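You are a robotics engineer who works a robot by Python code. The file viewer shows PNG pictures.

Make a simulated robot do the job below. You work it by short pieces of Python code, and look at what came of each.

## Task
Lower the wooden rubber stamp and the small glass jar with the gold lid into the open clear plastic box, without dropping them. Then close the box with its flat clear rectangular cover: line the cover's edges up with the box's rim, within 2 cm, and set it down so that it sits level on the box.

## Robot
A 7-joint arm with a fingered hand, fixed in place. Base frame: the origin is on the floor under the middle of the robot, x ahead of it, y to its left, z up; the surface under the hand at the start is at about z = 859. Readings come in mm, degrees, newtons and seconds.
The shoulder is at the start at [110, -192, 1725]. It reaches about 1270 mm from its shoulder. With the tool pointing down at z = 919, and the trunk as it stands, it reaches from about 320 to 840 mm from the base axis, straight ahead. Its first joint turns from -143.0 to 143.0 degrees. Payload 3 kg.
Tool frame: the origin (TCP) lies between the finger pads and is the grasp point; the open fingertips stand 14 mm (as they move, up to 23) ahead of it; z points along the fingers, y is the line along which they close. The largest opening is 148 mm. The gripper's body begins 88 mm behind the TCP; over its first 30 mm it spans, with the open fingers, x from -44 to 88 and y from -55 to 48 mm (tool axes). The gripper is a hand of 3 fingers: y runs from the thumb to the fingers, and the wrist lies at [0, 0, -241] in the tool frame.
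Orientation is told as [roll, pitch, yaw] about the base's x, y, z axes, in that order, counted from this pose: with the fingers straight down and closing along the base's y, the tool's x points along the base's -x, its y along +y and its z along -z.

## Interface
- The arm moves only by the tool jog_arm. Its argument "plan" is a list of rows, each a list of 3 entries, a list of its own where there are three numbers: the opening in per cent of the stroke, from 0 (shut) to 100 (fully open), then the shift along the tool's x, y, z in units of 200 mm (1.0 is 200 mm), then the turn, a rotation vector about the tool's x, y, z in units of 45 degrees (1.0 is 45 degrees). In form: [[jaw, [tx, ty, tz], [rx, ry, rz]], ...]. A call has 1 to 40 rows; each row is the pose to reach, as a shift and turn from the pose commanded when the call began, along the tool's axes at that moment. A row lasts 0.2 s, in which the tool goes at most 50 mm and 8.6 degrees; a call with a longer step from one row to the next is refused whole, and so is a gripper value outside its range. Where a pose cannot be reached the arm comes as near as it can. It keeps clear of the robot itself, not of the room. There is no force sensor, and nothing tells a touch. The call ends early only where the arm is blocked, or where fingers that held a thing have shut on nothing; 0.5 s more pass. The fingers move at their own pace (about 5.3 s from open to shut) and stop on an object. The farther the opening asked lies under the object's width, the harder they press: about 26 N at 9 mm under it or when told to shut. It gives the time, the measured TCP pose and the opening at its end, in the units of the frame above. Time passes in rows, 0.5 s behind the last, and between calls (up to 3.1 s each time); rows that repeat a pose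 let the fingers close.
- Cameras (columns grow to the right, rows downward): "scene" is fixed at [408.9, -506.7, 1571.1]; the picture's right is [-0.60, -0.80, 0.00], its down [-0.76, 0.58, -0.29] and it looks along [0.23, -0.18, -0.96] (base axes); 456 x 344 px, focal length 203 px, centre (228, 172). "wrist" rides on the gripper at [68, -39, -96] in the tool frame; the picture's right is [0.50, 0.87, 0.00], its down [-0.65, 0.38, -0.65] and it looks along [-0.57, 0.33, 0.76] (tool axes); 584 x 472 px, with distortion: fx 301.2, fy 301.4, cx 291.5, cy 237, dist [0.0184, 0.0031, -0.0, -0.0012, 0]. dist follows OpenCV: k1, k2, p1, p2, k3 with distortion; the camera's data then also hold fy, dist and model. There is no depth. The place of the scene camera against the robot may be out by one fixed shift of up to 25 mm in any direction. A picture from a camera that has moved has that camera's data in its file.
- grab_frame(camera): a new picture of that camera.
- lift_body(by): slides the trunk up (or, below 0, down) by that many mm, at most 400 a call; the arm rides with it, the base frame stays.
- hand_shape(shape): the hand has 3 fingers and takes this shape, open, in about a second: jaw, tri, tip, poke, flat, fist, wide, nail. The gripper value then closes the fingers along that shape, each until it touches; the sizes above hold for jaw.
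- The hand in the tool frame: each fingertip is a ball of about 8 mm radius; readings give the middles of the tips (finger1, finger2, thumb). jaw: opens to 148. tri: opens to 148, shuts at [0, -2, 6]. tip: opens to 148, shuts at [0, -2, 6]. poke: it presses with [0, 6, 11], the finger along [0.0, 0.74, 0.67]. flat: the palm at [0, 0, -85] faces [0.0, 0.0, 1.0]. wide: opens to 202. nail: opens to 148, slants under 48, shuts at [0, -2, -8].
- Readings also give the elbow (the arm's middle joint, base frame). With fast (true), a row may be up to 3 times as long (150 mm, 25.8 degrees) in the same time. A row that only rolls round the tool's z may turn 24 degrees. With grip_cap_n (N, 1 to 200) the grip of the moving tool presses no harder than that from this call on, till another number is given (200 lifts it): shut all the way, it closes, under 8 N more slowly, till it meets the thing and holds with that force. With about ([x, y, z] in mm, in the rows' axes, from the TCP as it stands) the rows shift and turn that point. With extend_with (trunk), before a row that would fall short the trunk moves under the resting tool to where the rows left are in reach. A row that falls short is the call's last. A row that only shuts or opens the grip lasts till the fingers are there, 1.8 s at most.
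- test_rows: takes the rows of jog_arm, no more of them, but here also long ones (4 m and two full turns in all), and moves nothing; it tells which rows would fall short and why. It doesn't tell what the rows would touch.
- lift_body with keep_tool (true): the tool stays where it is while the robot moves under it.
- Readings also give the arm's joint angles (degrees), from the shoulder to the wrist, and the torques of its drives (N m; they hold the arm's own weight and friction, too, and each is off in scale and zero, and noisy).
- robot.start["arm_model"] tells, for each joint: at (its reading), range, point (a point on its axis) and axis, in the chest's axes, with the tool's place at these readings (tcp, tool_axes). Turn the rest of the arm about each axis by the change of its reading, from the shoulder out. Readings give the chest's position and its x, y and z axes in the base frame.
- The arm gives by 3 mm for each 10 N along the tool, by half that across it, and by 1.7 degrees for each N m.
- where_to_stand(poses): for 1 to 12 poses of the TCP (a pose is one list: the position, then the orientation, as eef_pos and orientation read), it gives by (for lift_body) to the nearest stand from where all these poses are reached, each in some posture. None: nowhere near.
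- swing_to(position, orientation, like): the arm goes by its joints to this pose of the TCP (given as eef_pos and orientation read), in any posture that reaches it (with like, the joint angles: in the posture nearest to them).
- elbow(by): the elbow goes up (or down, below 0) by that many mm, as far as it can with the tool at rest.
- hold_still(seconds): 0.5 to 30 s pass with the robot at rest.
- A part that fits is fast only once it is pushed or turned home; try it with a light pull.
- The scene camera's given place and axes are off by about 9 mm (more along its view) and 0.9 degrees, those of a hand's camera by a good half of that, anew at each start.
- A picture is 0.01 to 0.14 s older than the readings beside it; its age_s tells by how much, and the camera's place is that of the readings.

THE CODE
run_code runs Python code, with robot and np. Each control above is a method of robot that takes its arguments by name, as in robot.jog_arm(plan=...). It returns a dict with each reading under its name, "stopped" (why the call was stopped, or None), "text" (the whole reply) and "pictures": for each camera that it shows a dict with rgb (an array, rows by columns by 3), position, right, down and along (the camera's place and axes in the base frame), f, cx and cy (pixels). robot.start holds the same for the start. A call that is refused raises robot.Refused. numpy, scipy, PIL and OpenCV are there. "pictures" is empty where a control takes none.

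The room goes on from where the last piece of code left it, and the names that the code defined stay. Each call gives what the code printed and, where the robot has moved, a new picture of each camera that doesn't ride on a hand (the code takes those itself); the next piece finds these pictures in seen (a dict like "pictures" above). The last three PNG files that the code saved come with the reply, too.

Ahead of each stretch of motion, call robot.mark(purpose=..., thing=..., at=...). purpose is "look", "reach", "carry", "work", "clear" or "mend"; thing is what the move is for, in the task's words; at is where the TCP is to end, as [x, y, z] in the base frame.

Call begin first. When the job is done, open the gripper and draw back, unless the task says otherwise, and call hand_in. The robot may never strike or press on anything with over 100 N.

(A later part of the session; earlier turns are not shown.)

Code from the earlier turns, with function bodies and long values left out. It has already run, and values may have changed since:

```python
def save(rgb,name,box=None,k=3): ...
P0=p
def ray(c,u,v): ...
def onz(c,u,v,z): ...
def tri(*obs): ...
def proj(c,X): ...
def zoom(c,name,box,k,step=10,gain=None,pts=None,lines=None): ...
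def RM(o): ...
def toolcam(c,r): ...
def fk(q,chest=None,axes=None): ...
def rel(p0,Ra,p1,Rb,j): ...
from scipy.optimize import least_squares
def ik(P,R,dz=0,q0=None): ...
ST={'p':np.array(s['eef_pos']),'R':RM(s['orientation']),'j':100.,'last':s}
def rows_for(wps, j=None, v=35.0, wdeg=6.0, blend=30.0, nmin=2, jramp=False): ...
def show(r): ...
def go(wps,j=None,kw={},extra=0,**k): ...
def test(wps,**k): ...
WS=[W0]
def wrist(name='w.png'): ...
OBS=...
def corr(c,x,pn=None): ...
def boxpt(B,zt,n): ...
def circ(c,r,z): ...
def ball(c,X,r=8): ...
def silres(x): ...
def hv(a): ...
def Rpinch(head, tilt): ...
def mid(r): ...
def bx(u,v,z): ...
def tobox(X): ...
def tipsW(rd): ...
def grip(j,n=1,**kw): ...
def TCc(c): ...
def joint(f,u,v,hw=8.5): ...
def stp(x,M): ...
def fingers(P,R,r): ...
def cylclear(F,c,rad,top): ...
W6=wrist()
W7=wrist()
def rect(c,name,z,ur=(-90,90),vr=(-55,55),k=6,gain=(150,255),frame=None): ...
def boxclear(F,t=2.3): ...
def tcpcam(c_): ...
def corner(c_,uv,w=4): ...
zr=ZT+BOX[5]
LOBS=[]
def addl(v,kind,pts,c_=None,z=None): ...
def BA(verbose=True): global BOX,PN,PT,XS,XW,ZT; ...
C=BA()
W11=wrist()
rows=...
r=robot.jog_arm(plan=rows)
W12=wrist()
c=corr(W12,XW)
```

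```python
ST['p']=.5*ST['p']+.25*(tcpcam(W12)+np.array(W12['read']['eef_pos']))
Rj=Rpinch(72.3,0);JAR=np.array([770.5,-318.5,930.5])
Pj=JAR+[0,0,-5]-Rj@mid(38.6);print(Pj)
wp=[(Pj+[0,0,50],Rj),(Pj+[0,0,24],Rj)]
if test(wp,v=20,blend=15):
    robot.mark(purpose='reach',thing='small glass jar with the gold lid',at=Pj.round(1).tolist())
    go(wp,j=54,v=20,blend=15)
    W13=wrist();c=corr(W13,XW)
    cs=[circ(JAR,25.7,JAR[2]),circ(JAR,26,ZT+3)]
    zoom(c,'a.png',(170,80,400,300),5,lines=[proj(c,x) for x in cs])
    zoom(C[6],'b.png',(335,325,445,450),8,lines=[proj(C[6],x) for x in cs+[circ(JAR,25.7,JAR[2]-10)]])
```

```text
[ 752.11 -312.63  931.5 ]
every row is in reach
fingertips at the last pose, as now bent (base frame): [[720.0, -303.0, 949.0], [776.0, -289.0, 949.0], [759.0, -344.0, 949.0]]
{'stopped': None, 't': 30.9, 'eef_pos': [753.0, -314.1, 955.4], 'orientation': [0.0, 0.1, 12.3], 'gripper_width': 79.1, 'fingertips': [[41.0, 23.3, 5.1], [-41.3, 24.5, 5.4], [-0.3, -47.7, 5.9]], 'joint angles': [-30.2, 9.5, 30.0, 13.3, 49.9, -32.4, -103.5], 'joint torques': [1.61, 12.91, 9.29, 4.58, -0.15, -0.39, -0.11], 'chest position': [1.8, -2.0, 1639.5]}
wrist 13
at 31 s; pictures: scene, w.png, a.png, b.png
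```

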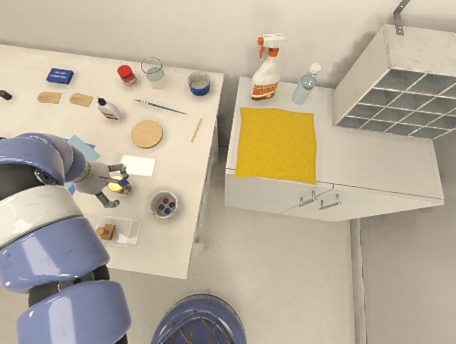

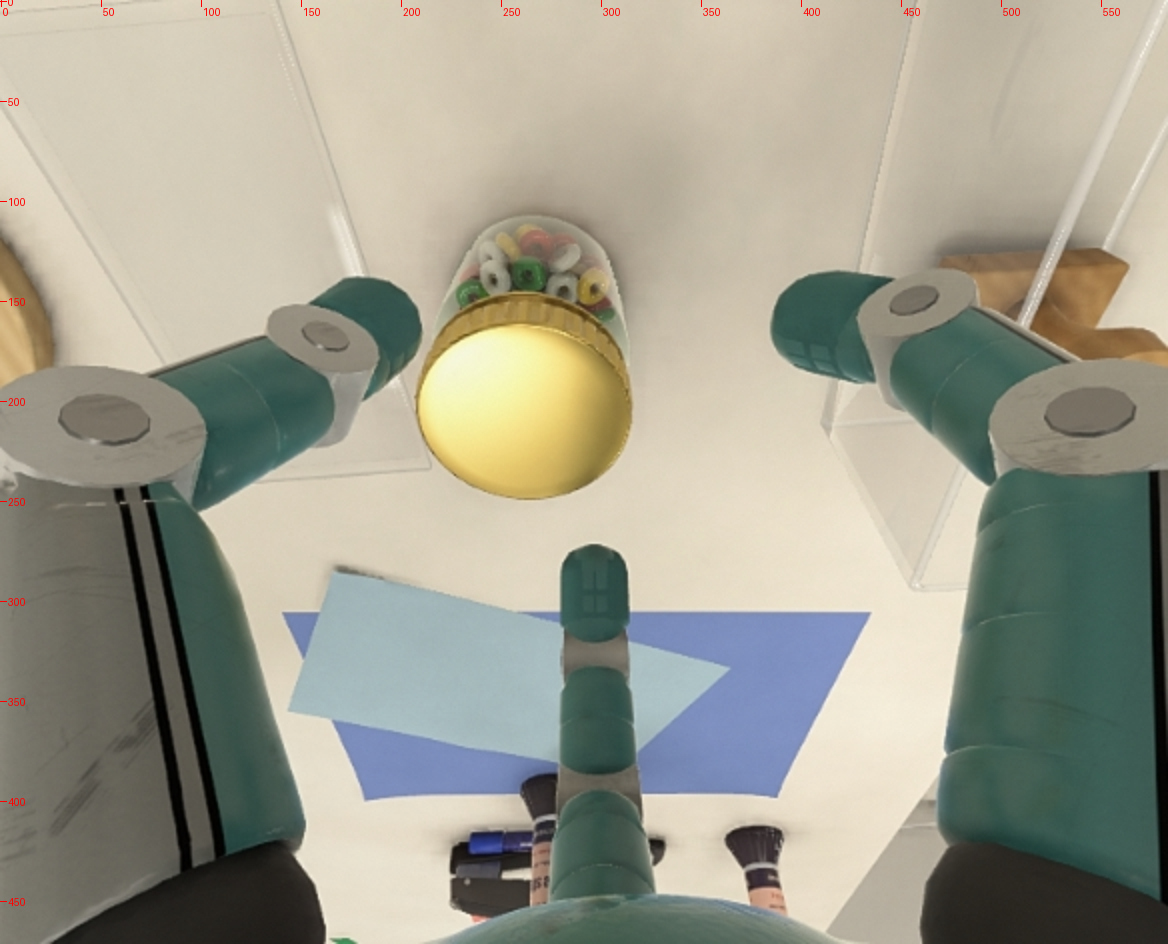

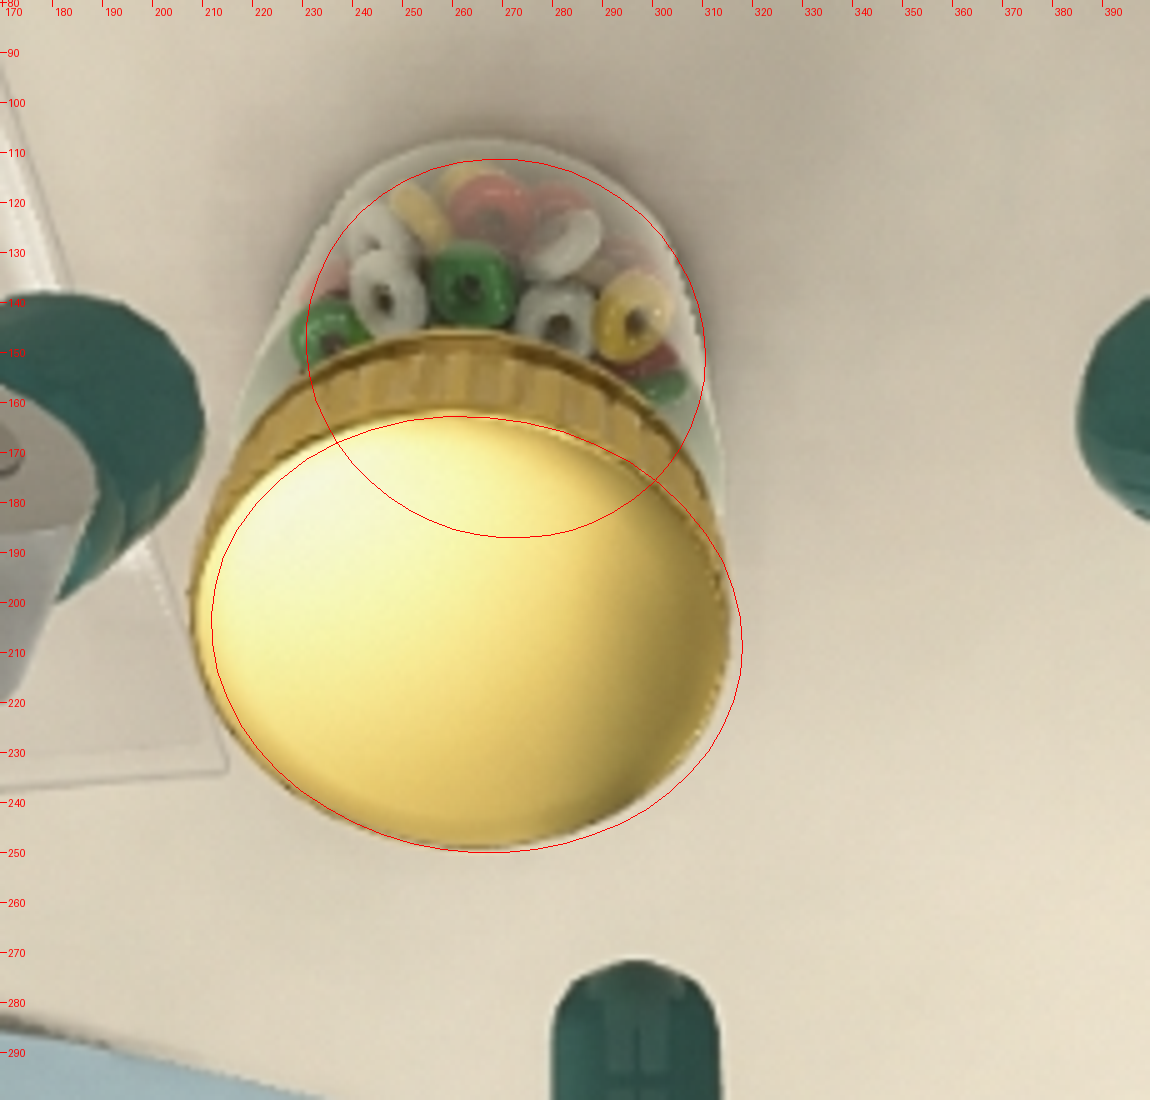

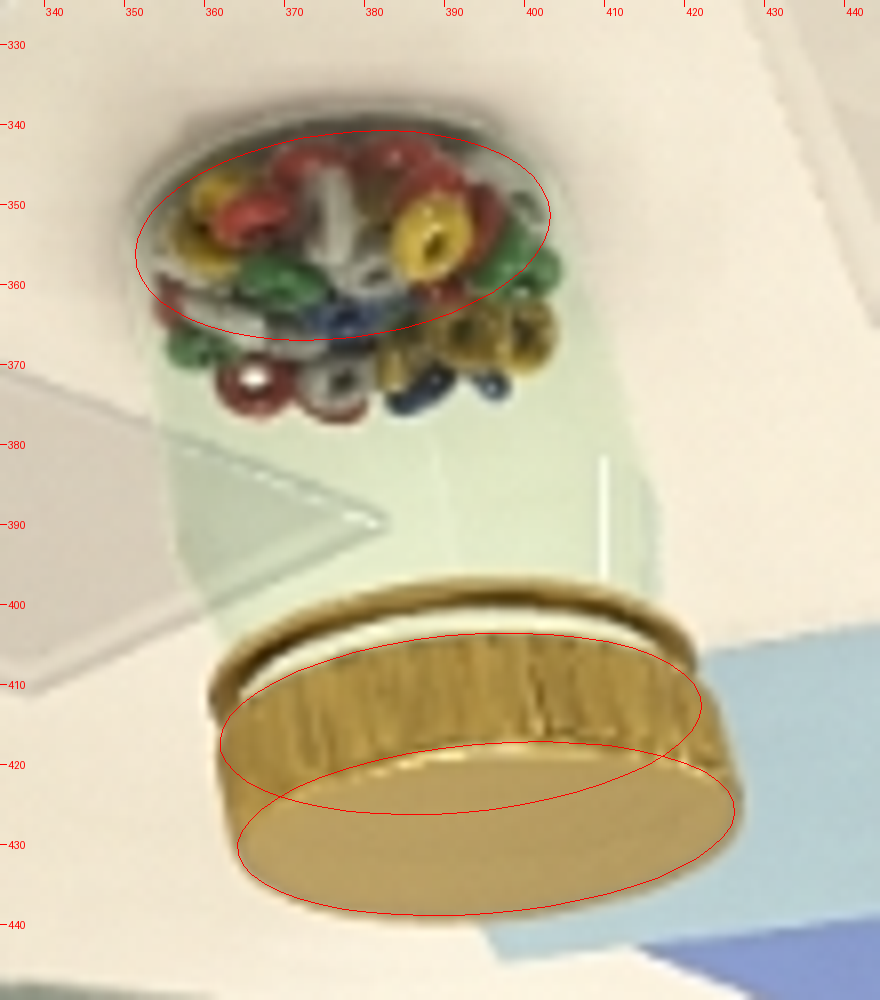

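```python
OBS['T_blue2'][13]=corner(W13,(435.5,305.8));OBS['T_blue'][13]=corner(W13,(140.7,305.8));OBS['T_teal2'][13]=corner(W13,(365.3,333.5));OBS['T_teal'][13]=(166,285.5)
OBS['b_top_fl'][13]=(455,296)
C=BA(False);print(PN[13],{n:(PT[n],proj(C[13],PT[n])[0]-o[13]) for n,o in OBS.items() if 13 in o})
E=np.array([onz(C[13],u,v,930.7) for u,v in [(207.7,200),(212,221),(227,238),(245,247),(265,249.3),(285,245),(303,233),(313,218),(315.5,205)]])
rs=least_squares(lambda x:np.hypot(E[:,0]-x[0],E[:,1]-x[1])-x[2],[770,-318,26]);print(rs.x,rs.fun)
print(tcpcam(W13)+PN[13][:3],ST['p'])
zoom(W13,'a.png',(0,0,230,250),5,gain=(150,255))
```

```text
XW [-3.19 -1.8  -1.5  -0.19  0.69  0.31] [0.51 0.38 0.71 0.09 0.13 0.11] 
XS [18.47  3.22 -7.89 -0.98 -0.17  0.2 ] 
ZT 860.9543354414752 0.9074560168482624 
BOX [ 657.95 -230.3    47.14  148.03   78.35   81.67] [0.51 0.63 0.17 0.65 0.41 0.46] [ 0.06  0.25  0.54  0.21  0.08  0.43  0.11  0.65 -0.35 -0.74 -0.16 -0.28  0.45 -0.2   0.2  -0.38  0.12 -0.45]
[-0.55  1.28  0.65  0.09  0.    0.12] {'T_teal': (array([ 940.73, -304.38,  861.04]), array([ 0.22, -0.03])), 'T_blue': (array([ 986.78, -308.55,  860.7 ]), array([0.15, 0.36])), 'T_blue2': (array([787.53, -81.84, 860.58]), array([-0.14, -0.26])), 'T_teal2': (array([868.87, -95.96, 860.99]), array([-0.03,  0.06])), 'b_top_fl': (array([ 737.02, -202.7 ,  942.63]), array([0.47, 0.23]))}
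[ 770.77 -318.75   26.04] [-0.3  -0.05  0.17  0.42  0.1  -0.33 -0.53  0.02  0.51]
[ 751.65 -312.79  954.07] [ 752.11 -312.63  955.5 ]
at 31 s; pictures: a.png
```

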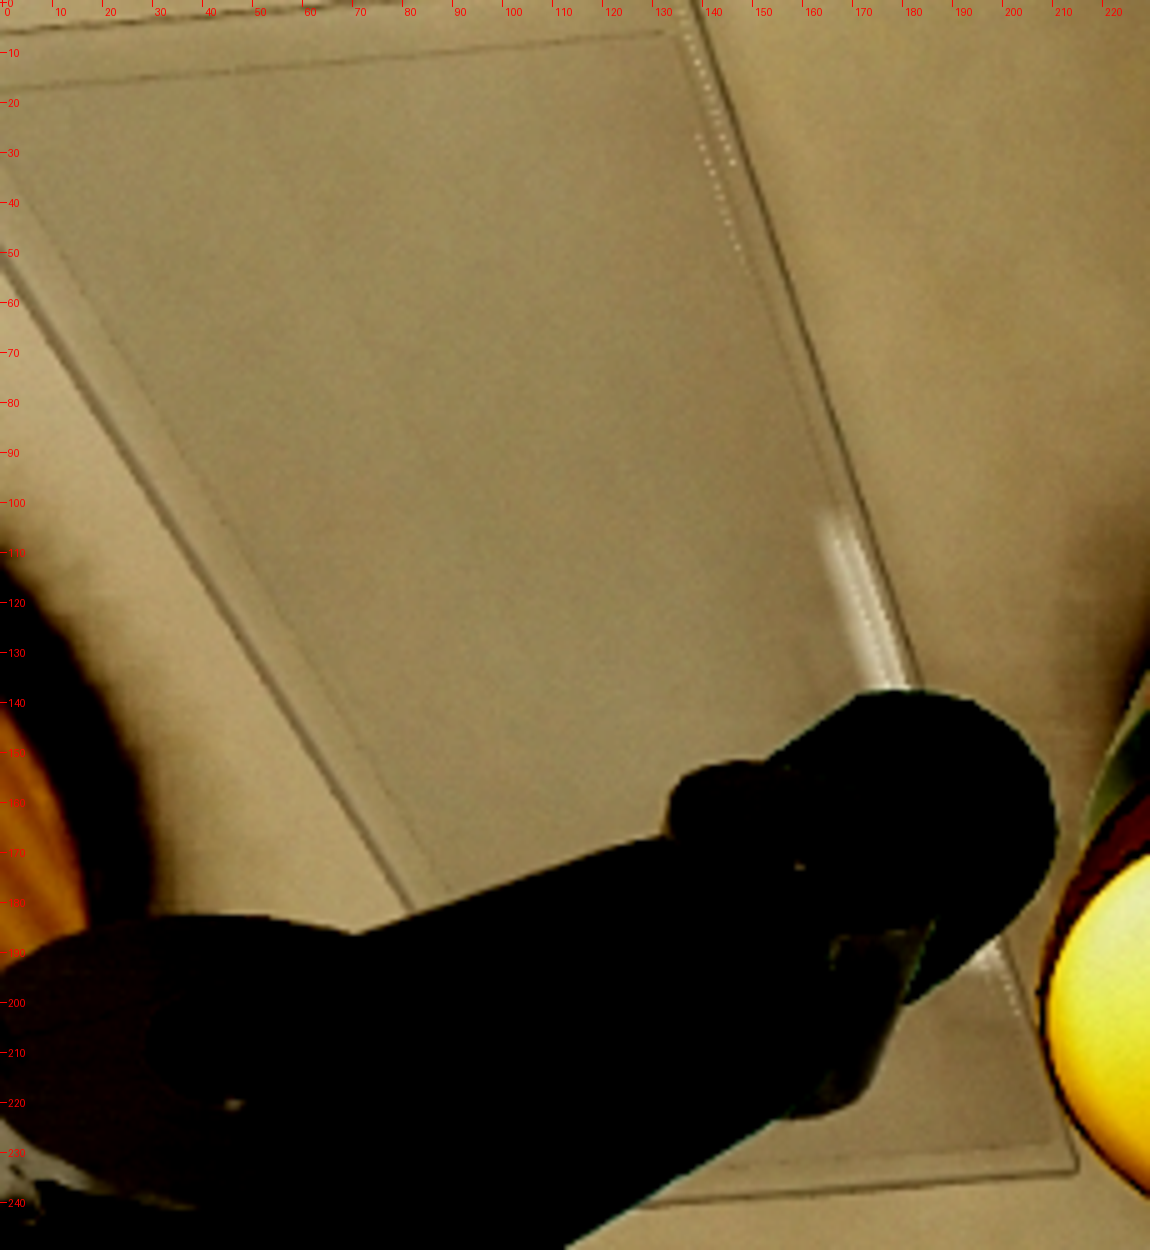

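```python
ST['p']=np.array([751.8,-312.9,954.6])
JAR=np.array([770.8,-318.8,930.7])
Pj=JAR+[0,0,-5.5]-Rj@mid(40)
go([(Pj,Rj)],j=50,v=9)
grip(36,n=2,grip_cap_n=7.5)
W14=wrist();c=corr(W14,XW);tp=tipsW(W14['read']);print(tp,(tp[1]+tp[2])/2,np.linalg.norm(tp[1]-tp[2]))
cs=[circ(JAR,26,JAR[2]),circ(JAR,26.5,ZT+2)]
zoom(c,'a.png',(170,90,410,320),5,lines=[ball(c,X) for X in tp]+[proj(c,x) for x in cs])
```

```text
{'stopped': None, 't': 32.3, 'eef_pos': [751.4, -312.5, 931.9], 'orientation': [0.0, 0.1, 12.4], 'gripper_width': 73.3, 'fingertips': [[38.9, 22.5, 6.6], [-38.9, 23.3, 5.8], [0.1, -45.1, 5.5]], 'joint angles': [-30.7, 9.6, 29.0, 12.5, 48.0, -31.4, -104.9], 'joint torques': [2.06, 12.58, 11.49, 2.49, -0.05, -0.06, -0.04], 'chest position': [1.8, -2.2, 1639.5]}
{'stopped': None, 't': 33.9, 'eef_pos': [751.5, -312.7, 931.8], 'orientation': [-0.1, 0.1, 12.4], 'gripper_width': 53.1, 'fingertips': [[20.1, 11.5, 2.6], [-30.0, 19.9, 5.8], [-0.2, -37.1, 5.8]], 'joint angles': [-30.7, 9.6, 29.0, 12.5, 48.0, -31.4, -104.8], 'joint torques': [1.03, 12.2, 11.02, 1.73, 0.03, -0.25, -0.06], 'chest position': [1.8, -2.2, 1639.5]}
wrist 14
[[ 729.4  -305.79  929.22]
 [ 776.52 -286.83  925.91]
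 [ 759.65 -348.9   926.06]] [ 768.09 -317.87  925.99] 64.31982587041102
at 34 s; pictures: scene, w.png, a.png
```

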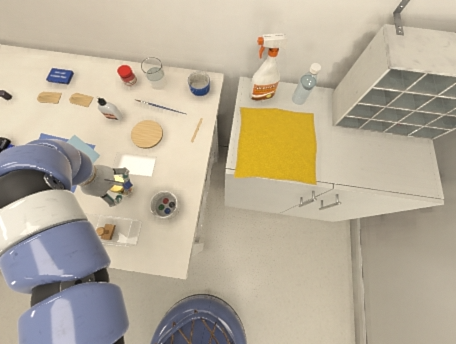

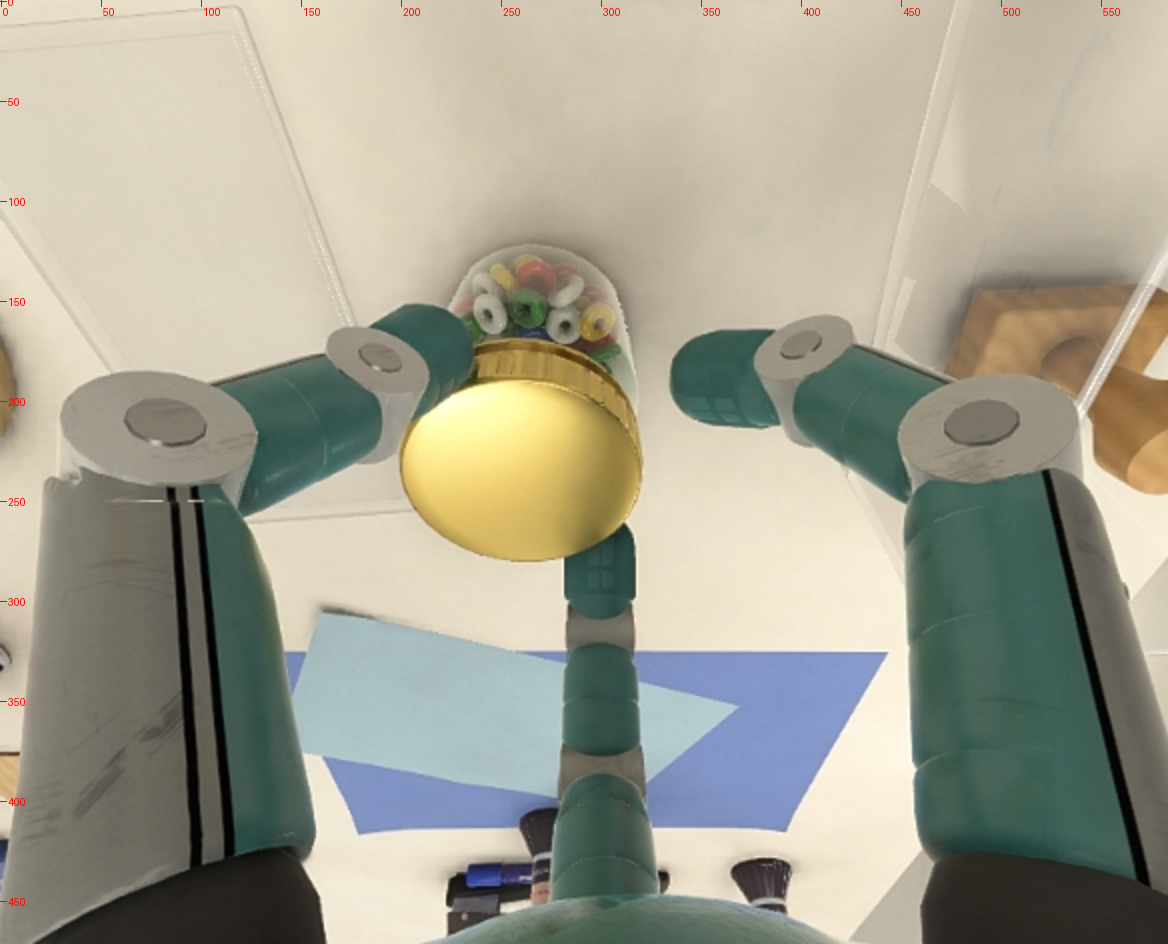

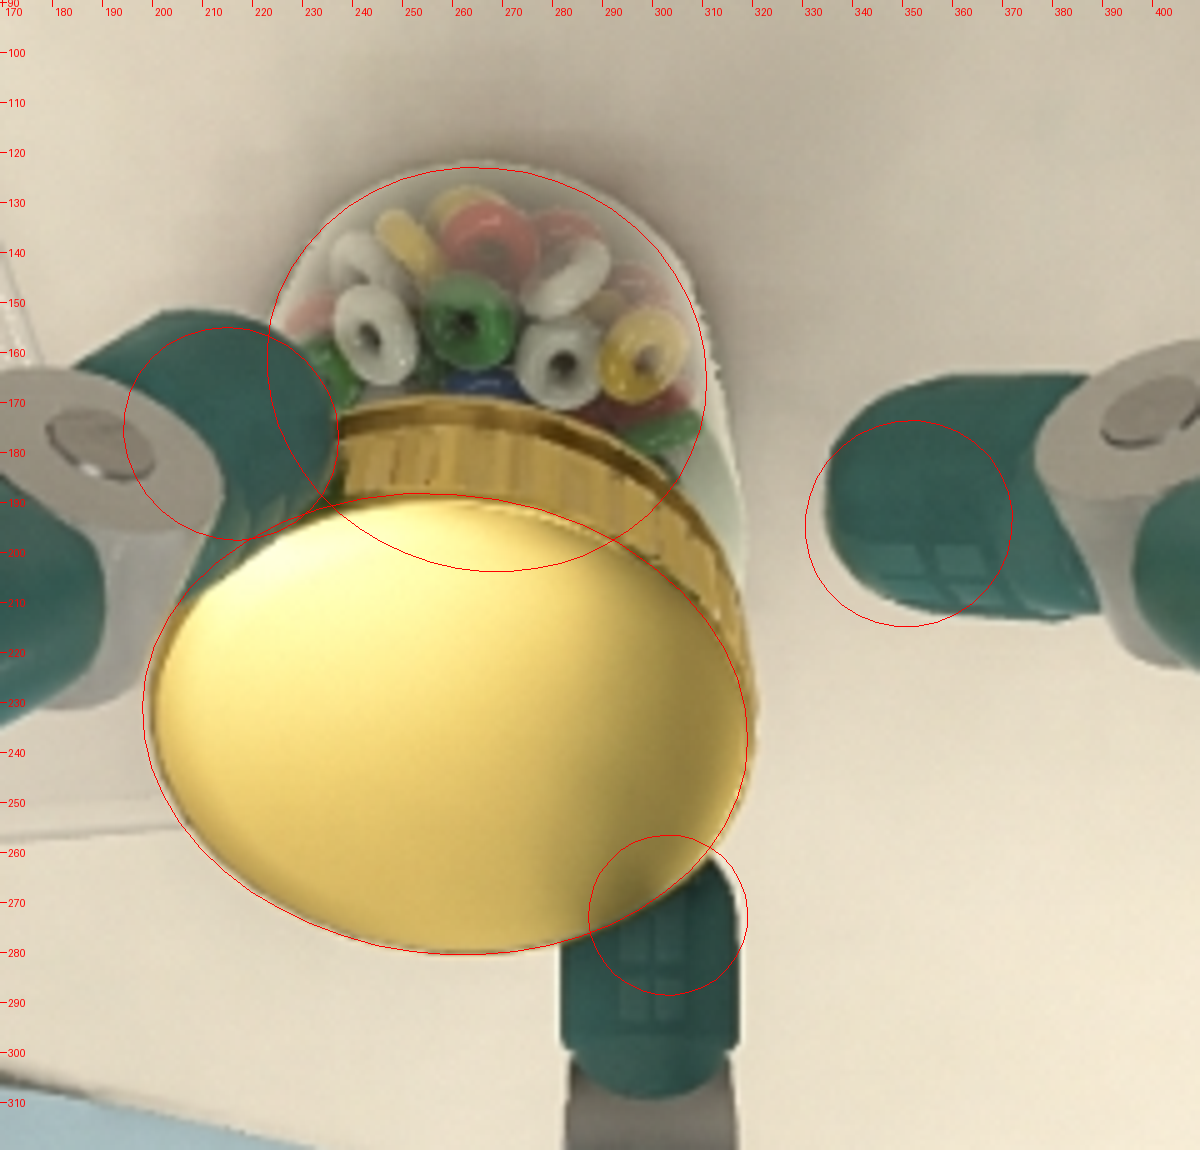

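```python
off=Rj.T@(np.array([770.3,-318.4,0])-np.r_[tcpcam(W14)[:2],0]);print(off,tcpcam(W14))
for psi in (0,10,15,20):
  R_=Rpinch(BOX[2]+psi,0)
  for uj,vj in ((-21.5,6),(-22.5,7)):
    P=bx(uj,vj,934.3)-R_@off
    print(psi,uj,vj,[boxclear(fingers(P,R_,r_),2.7) for r_ in ([23.2,36,37],[28.5,37,38],[41,41,41])])
```

```text
[-17.1   -9.12   0.  ] [ 751.65 -313.13  932.25]
0 -21.5 6 [[0.9, 20.6, 3.8], [6.2, 21.1, 3.1], [18.7, 23.1, 1.2]]
0 -22.5 7 [[1.9, 19.6, 2.8], [7.2, 20.1, 2.2], [19.7, 22.1, 0.3]]
10 -21.5 6 [[0.1, 15.3, 4.7], [5.3, 15.7, 4.1], [17.7, 17.0, 2.4]]
10 -22.5 7 [[1.1, 14.3, 3.7], [6.3, 14.7, 3.2], [18.7, 16.0, 1.5]]
15 -21.5 6 [[-0.7, 12.8, 5.6], [4.4, 13.0, 5.0], [16.5, 14.0, 3.5]]
15 -22.5 7 [[0.3, 11.8, 4.6], [5.4, 12.0, 4.1], [17.5, 13.0, 2.5]]
20 -21.5 6 [[-1.9, 10.3, 6.7], [3.1, 10.4, 6.2], [14.8, 11.1, 4.8]]
20 -22.5 7 [[-0.9, 9.3, 5.7], [4.1, 9.4, 5.3], [15.8, 10.1, 3.8]]
at 34 s; pictures: none, as the robot has not moved
```

```python
Rj2=Rpinch(BOX[2]+10,0)
robot.mark(purpose='carry',thing='small glass jar with the gold lid',at=(bx(-22,5.5,934)-Rj2@off).round(1).tolist())
rows=[rel(ST['p'],ST['R'],ST['p']+[0,0,z],ST['R'],36) for z in (0,1,3,5,6)]
r=robot.jog_arm(plan=rows,grip_cap_n=4.5);ST.update(p=ST['p']+[0,0,6],last=r);show(r)
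W15=wrist();c=corr(W15,XW);tp=tipsW(W15['read']);print(tp,(tp[1]+tp[2])/2,np.linalg.norm(tp[1]-tp[2]))
c14=corr(W14,XW)
zoom(c,'a.png',(170,90,410,320),5,lines=[proj(c14,x) for x in cs])
```

```text
{'stopped': None, 't': 35.8, 'eef_pos': [751.5, -310.9, 935.7], 'orientation': [0.0, 0.1, 12.4], 'gripper_width': 53.9, 'fingertips': [[24.9, 12.4, 4.6], [-31.5, 18.5, 6.0], [-0.2, -37.1, 5.8]], 'joint angles': [-30.6, 9.6, 29.1, 12.7, 48.2, -31.6, -104.4], 'joint torques': [1.58, 13.84, 12.46, 3.3, -0.06, 0.23, -0.13], 'chest position': [3.5, -3.1, 1638.9]}
wrist 15
[[ 724.51 -304.14  931.14]
 [ 778.28 -286.07  929.65]
 [ 759.65 -347.09  929.9 ]] [ 768.97 -316.58  929.77] 63.80509384053912
at 36 s; pictures: scene, w.png, a.png
```

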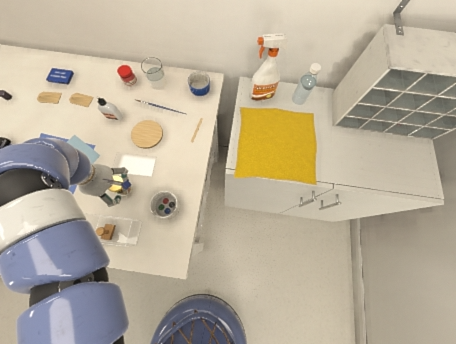

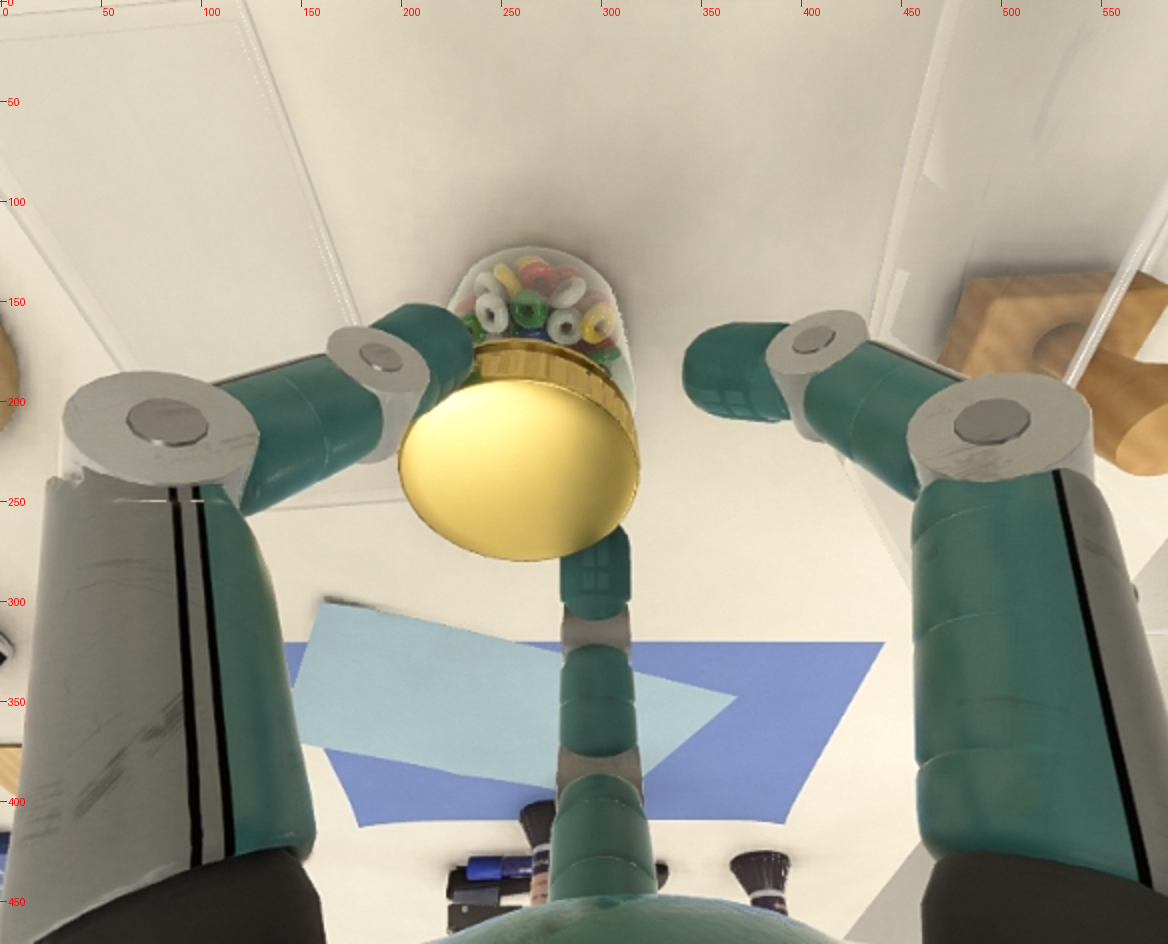

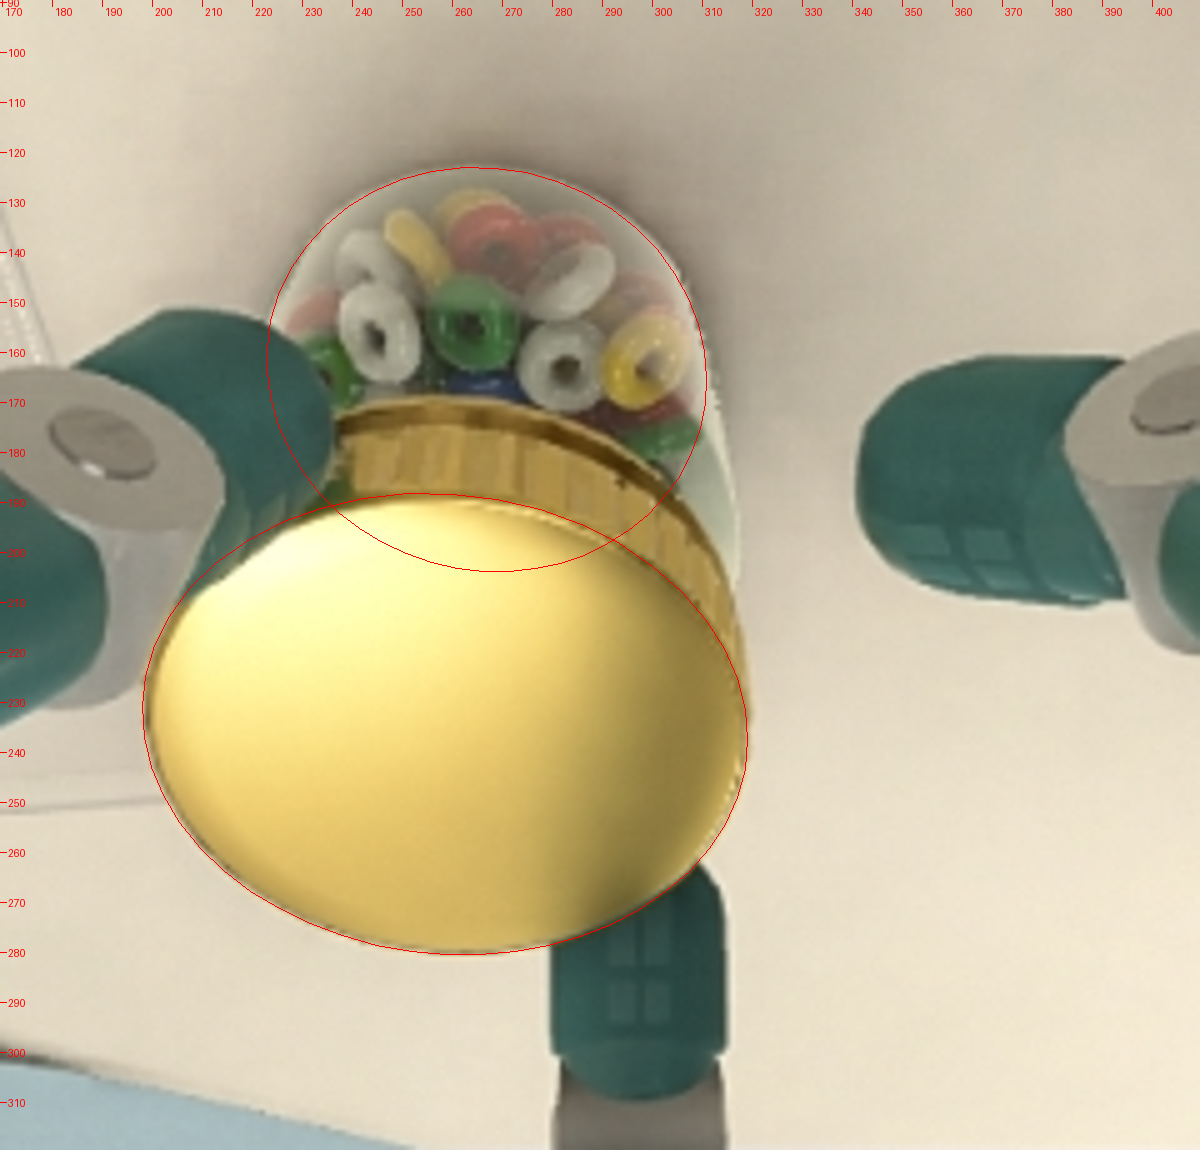

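```python
ST['p']=.5*ST['p']+.25*(tcpcam(W15)+np.array(W15['read']['eef_pos']))
off=np.array([-17.3,-9.4,0])
wp=[(np.r_[ST['p'][:2],1030],Rj),(bx(-25,2.5,1030)-Rj2@off,Rj2),(bx(-25,2.5,968)-Rj2@off,Rj2)]
if test(wp,v=15,blend=15):
    go(wp,v=15,blend=15,kw=dict(grip_cap_n=6))
    W16=wrist();c=corr(W16,XW);print(tobox(tcpcam(W16)),tobox(W16['read']['eef_pos']),tobox(ST['p']))
    rect(c,'a.png',942,ur=(-100,80),vr=(-55,65))
    zoom(c,'b.png',(170,90,410,320),5,lines=[proj(c14,x) for x in cs])
```

```text
every row is in reach
fingertips at the last pose, as now bent (base frame): [[598.0, -221.0, 963.0], [655.0, -219.0, 962.0], [621.0, -274.0, 962.0]]
{'stopped': None, 't': 41.0, 'eef_pos': [622.7, -236.9, 968.4], 'orientation': [-0.3, 0.1, -2.5], 'gripper_width': 55.2, 'fingertips': [[23.5, 13.8, 3.5], [-31.5, 18.5, 6.0], [-0.2, -37.1, 5.8]], 'joint angles': [-14.4, 3.2, 30.1, 26.1, 63.0, -35.6, -60.0], 'joint torques': [1.79, 13.09, 7.31, 2.05, -0.14, 0.24, -0.04], 'chest position': [1.8, -3.1, 1640.2]}
wrist 16
[[-29.13  20.86 967.82]] [[-28.82  21.35 968.4 ]] [[-28.92  21.79 968.  ]]
at 41 s; pictures: scene, w.png, a.png, b.png
```

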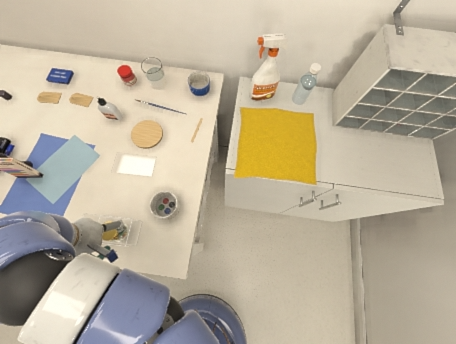

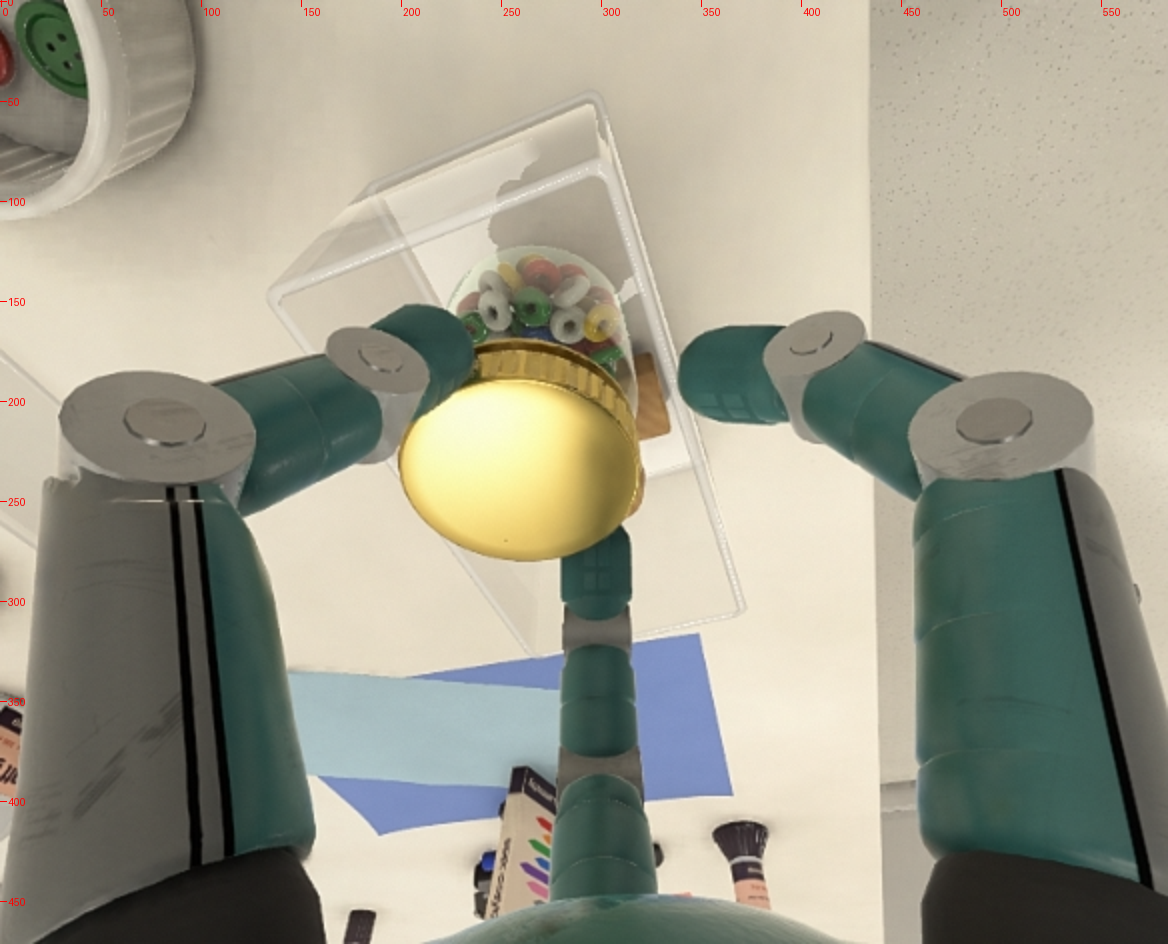

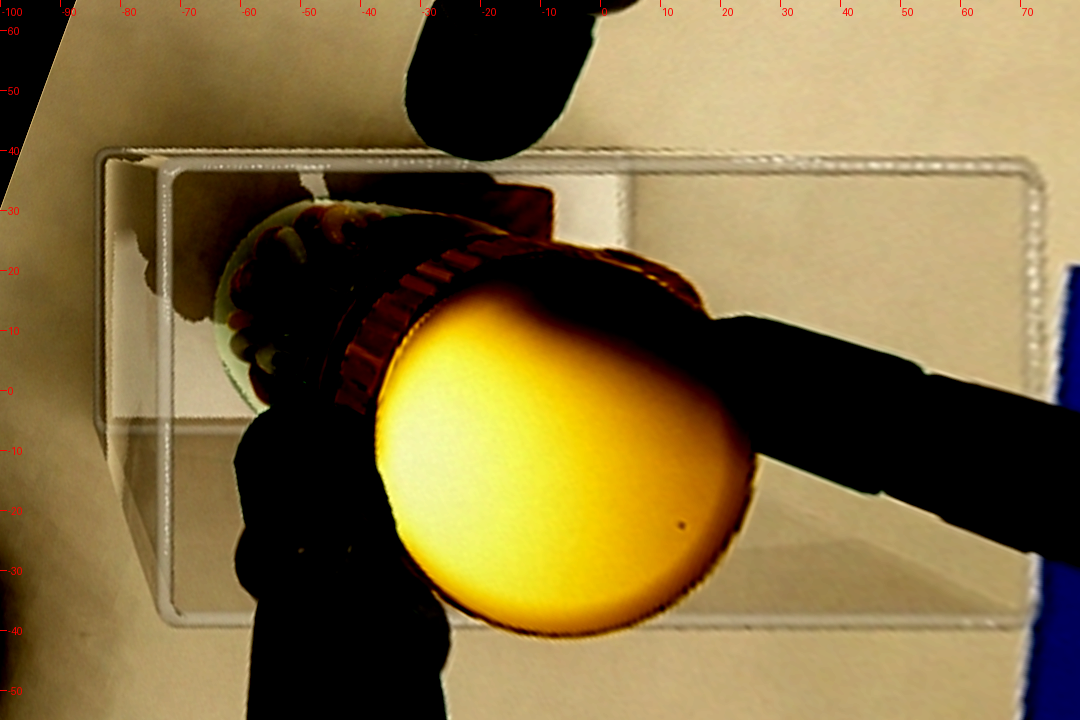

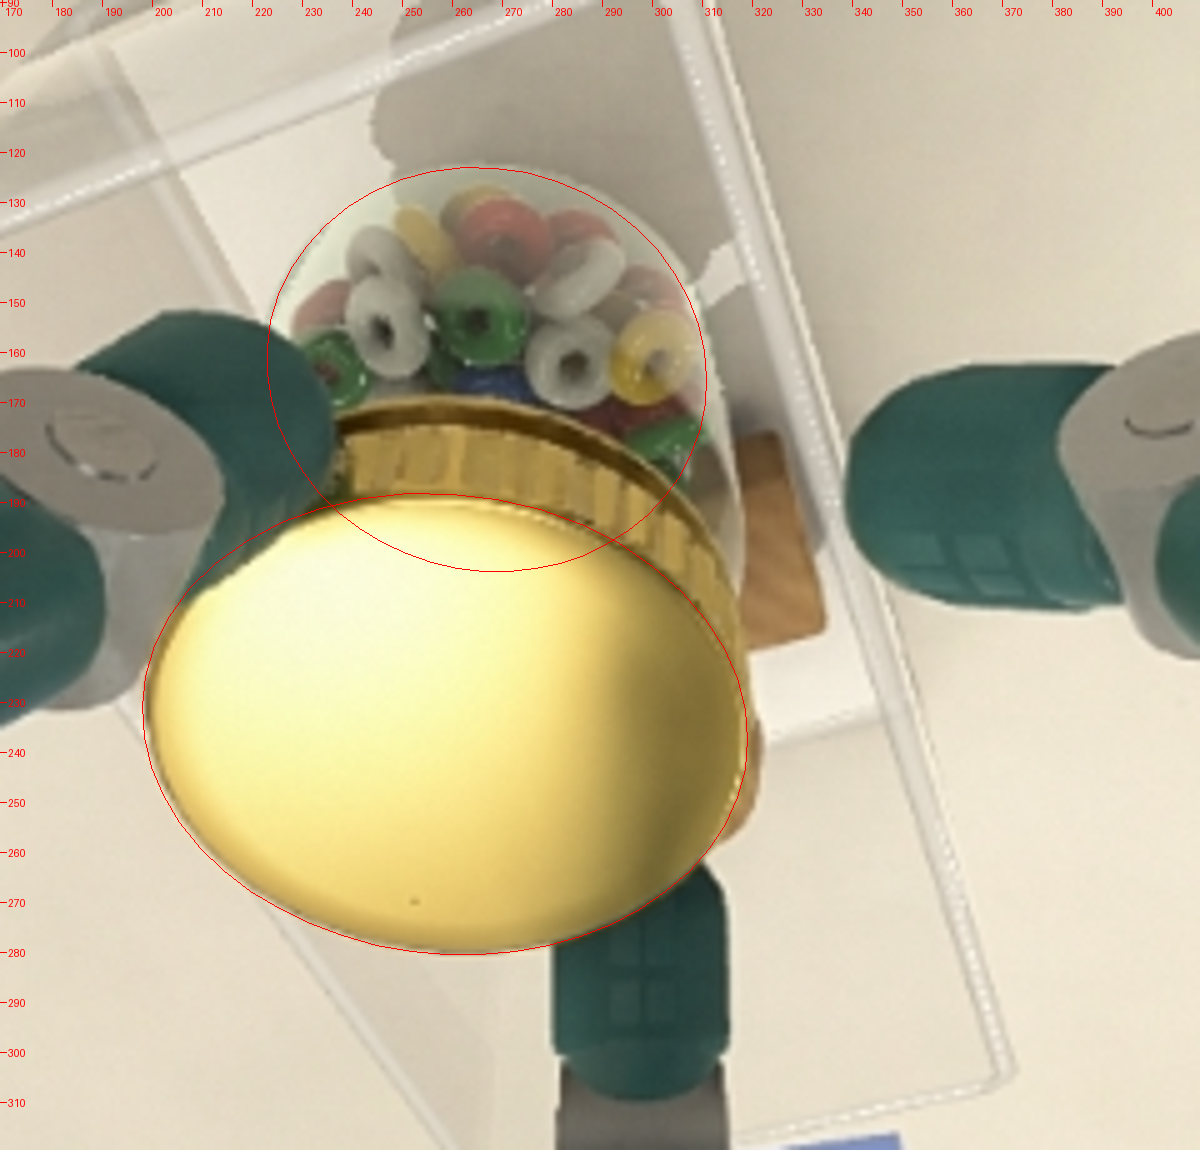

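```python
ST['p']=.7*tcpcam(W16)+.3*np.array(W16['read']['eef_pos'])
Rj3=Rpinch(BOX[2]+17,0)
Pf=bx(-23.3,6.5,934)-Rj3@off
print([boxclear(fingers(Pf,Rj3,r_),2.7) for r_ in ([27,37,37],[41,41,41])])
go([(Pf+[0,0,24],Rj3),(Pf,Rj3)],v=6,wdeg=3,blend=3,kw=dict(grip_cap_n=4.2))
W17=wrist();c=corr(W17,XW);print(tobox(tcpcam(W17)),tobox(W17['read']['eef_pos']),tobox(ST['p']))
rect(c,'a.png',942,ur=(-100,80),vr=(-55,65))
zoom(c,'b.png',(170,90,410,320),5,lines=[proj(c14,x) for x in cs])
```

```text
[[3.3, 11.1, 4.2], [16.7, 12.0, 2.2]]
{'stopped': None, 't': 43.1, 'eef_pos': [618.4, -233.0, 936.5], 'orientation': [-0.3, -0.1, 3.9], 'gripper_width': 55.0, 'fingertips': [[23.5, 13.8, 3.5], [-31.5, 18.5, 6.0], [-0.2, -37.1, 5.8]], 'joint angles': [-18.2, 2.3, 29.9, 24.9, 60.9, -33.9, -67.3], 'joint torques': [1.44, 8.03, 6.59, 0.16, -0.13, -0.42, -0.04], 'chest position': [1.5, -3.0, 1640.2]}
wrist 17
[[-29.5   25.35 935.75]] [[-28.89  27.15 936.5 ]] [[-29.54  25.17 934.  ]]
at 43 s; pictures: scene, w.png, a.png, b.png
```

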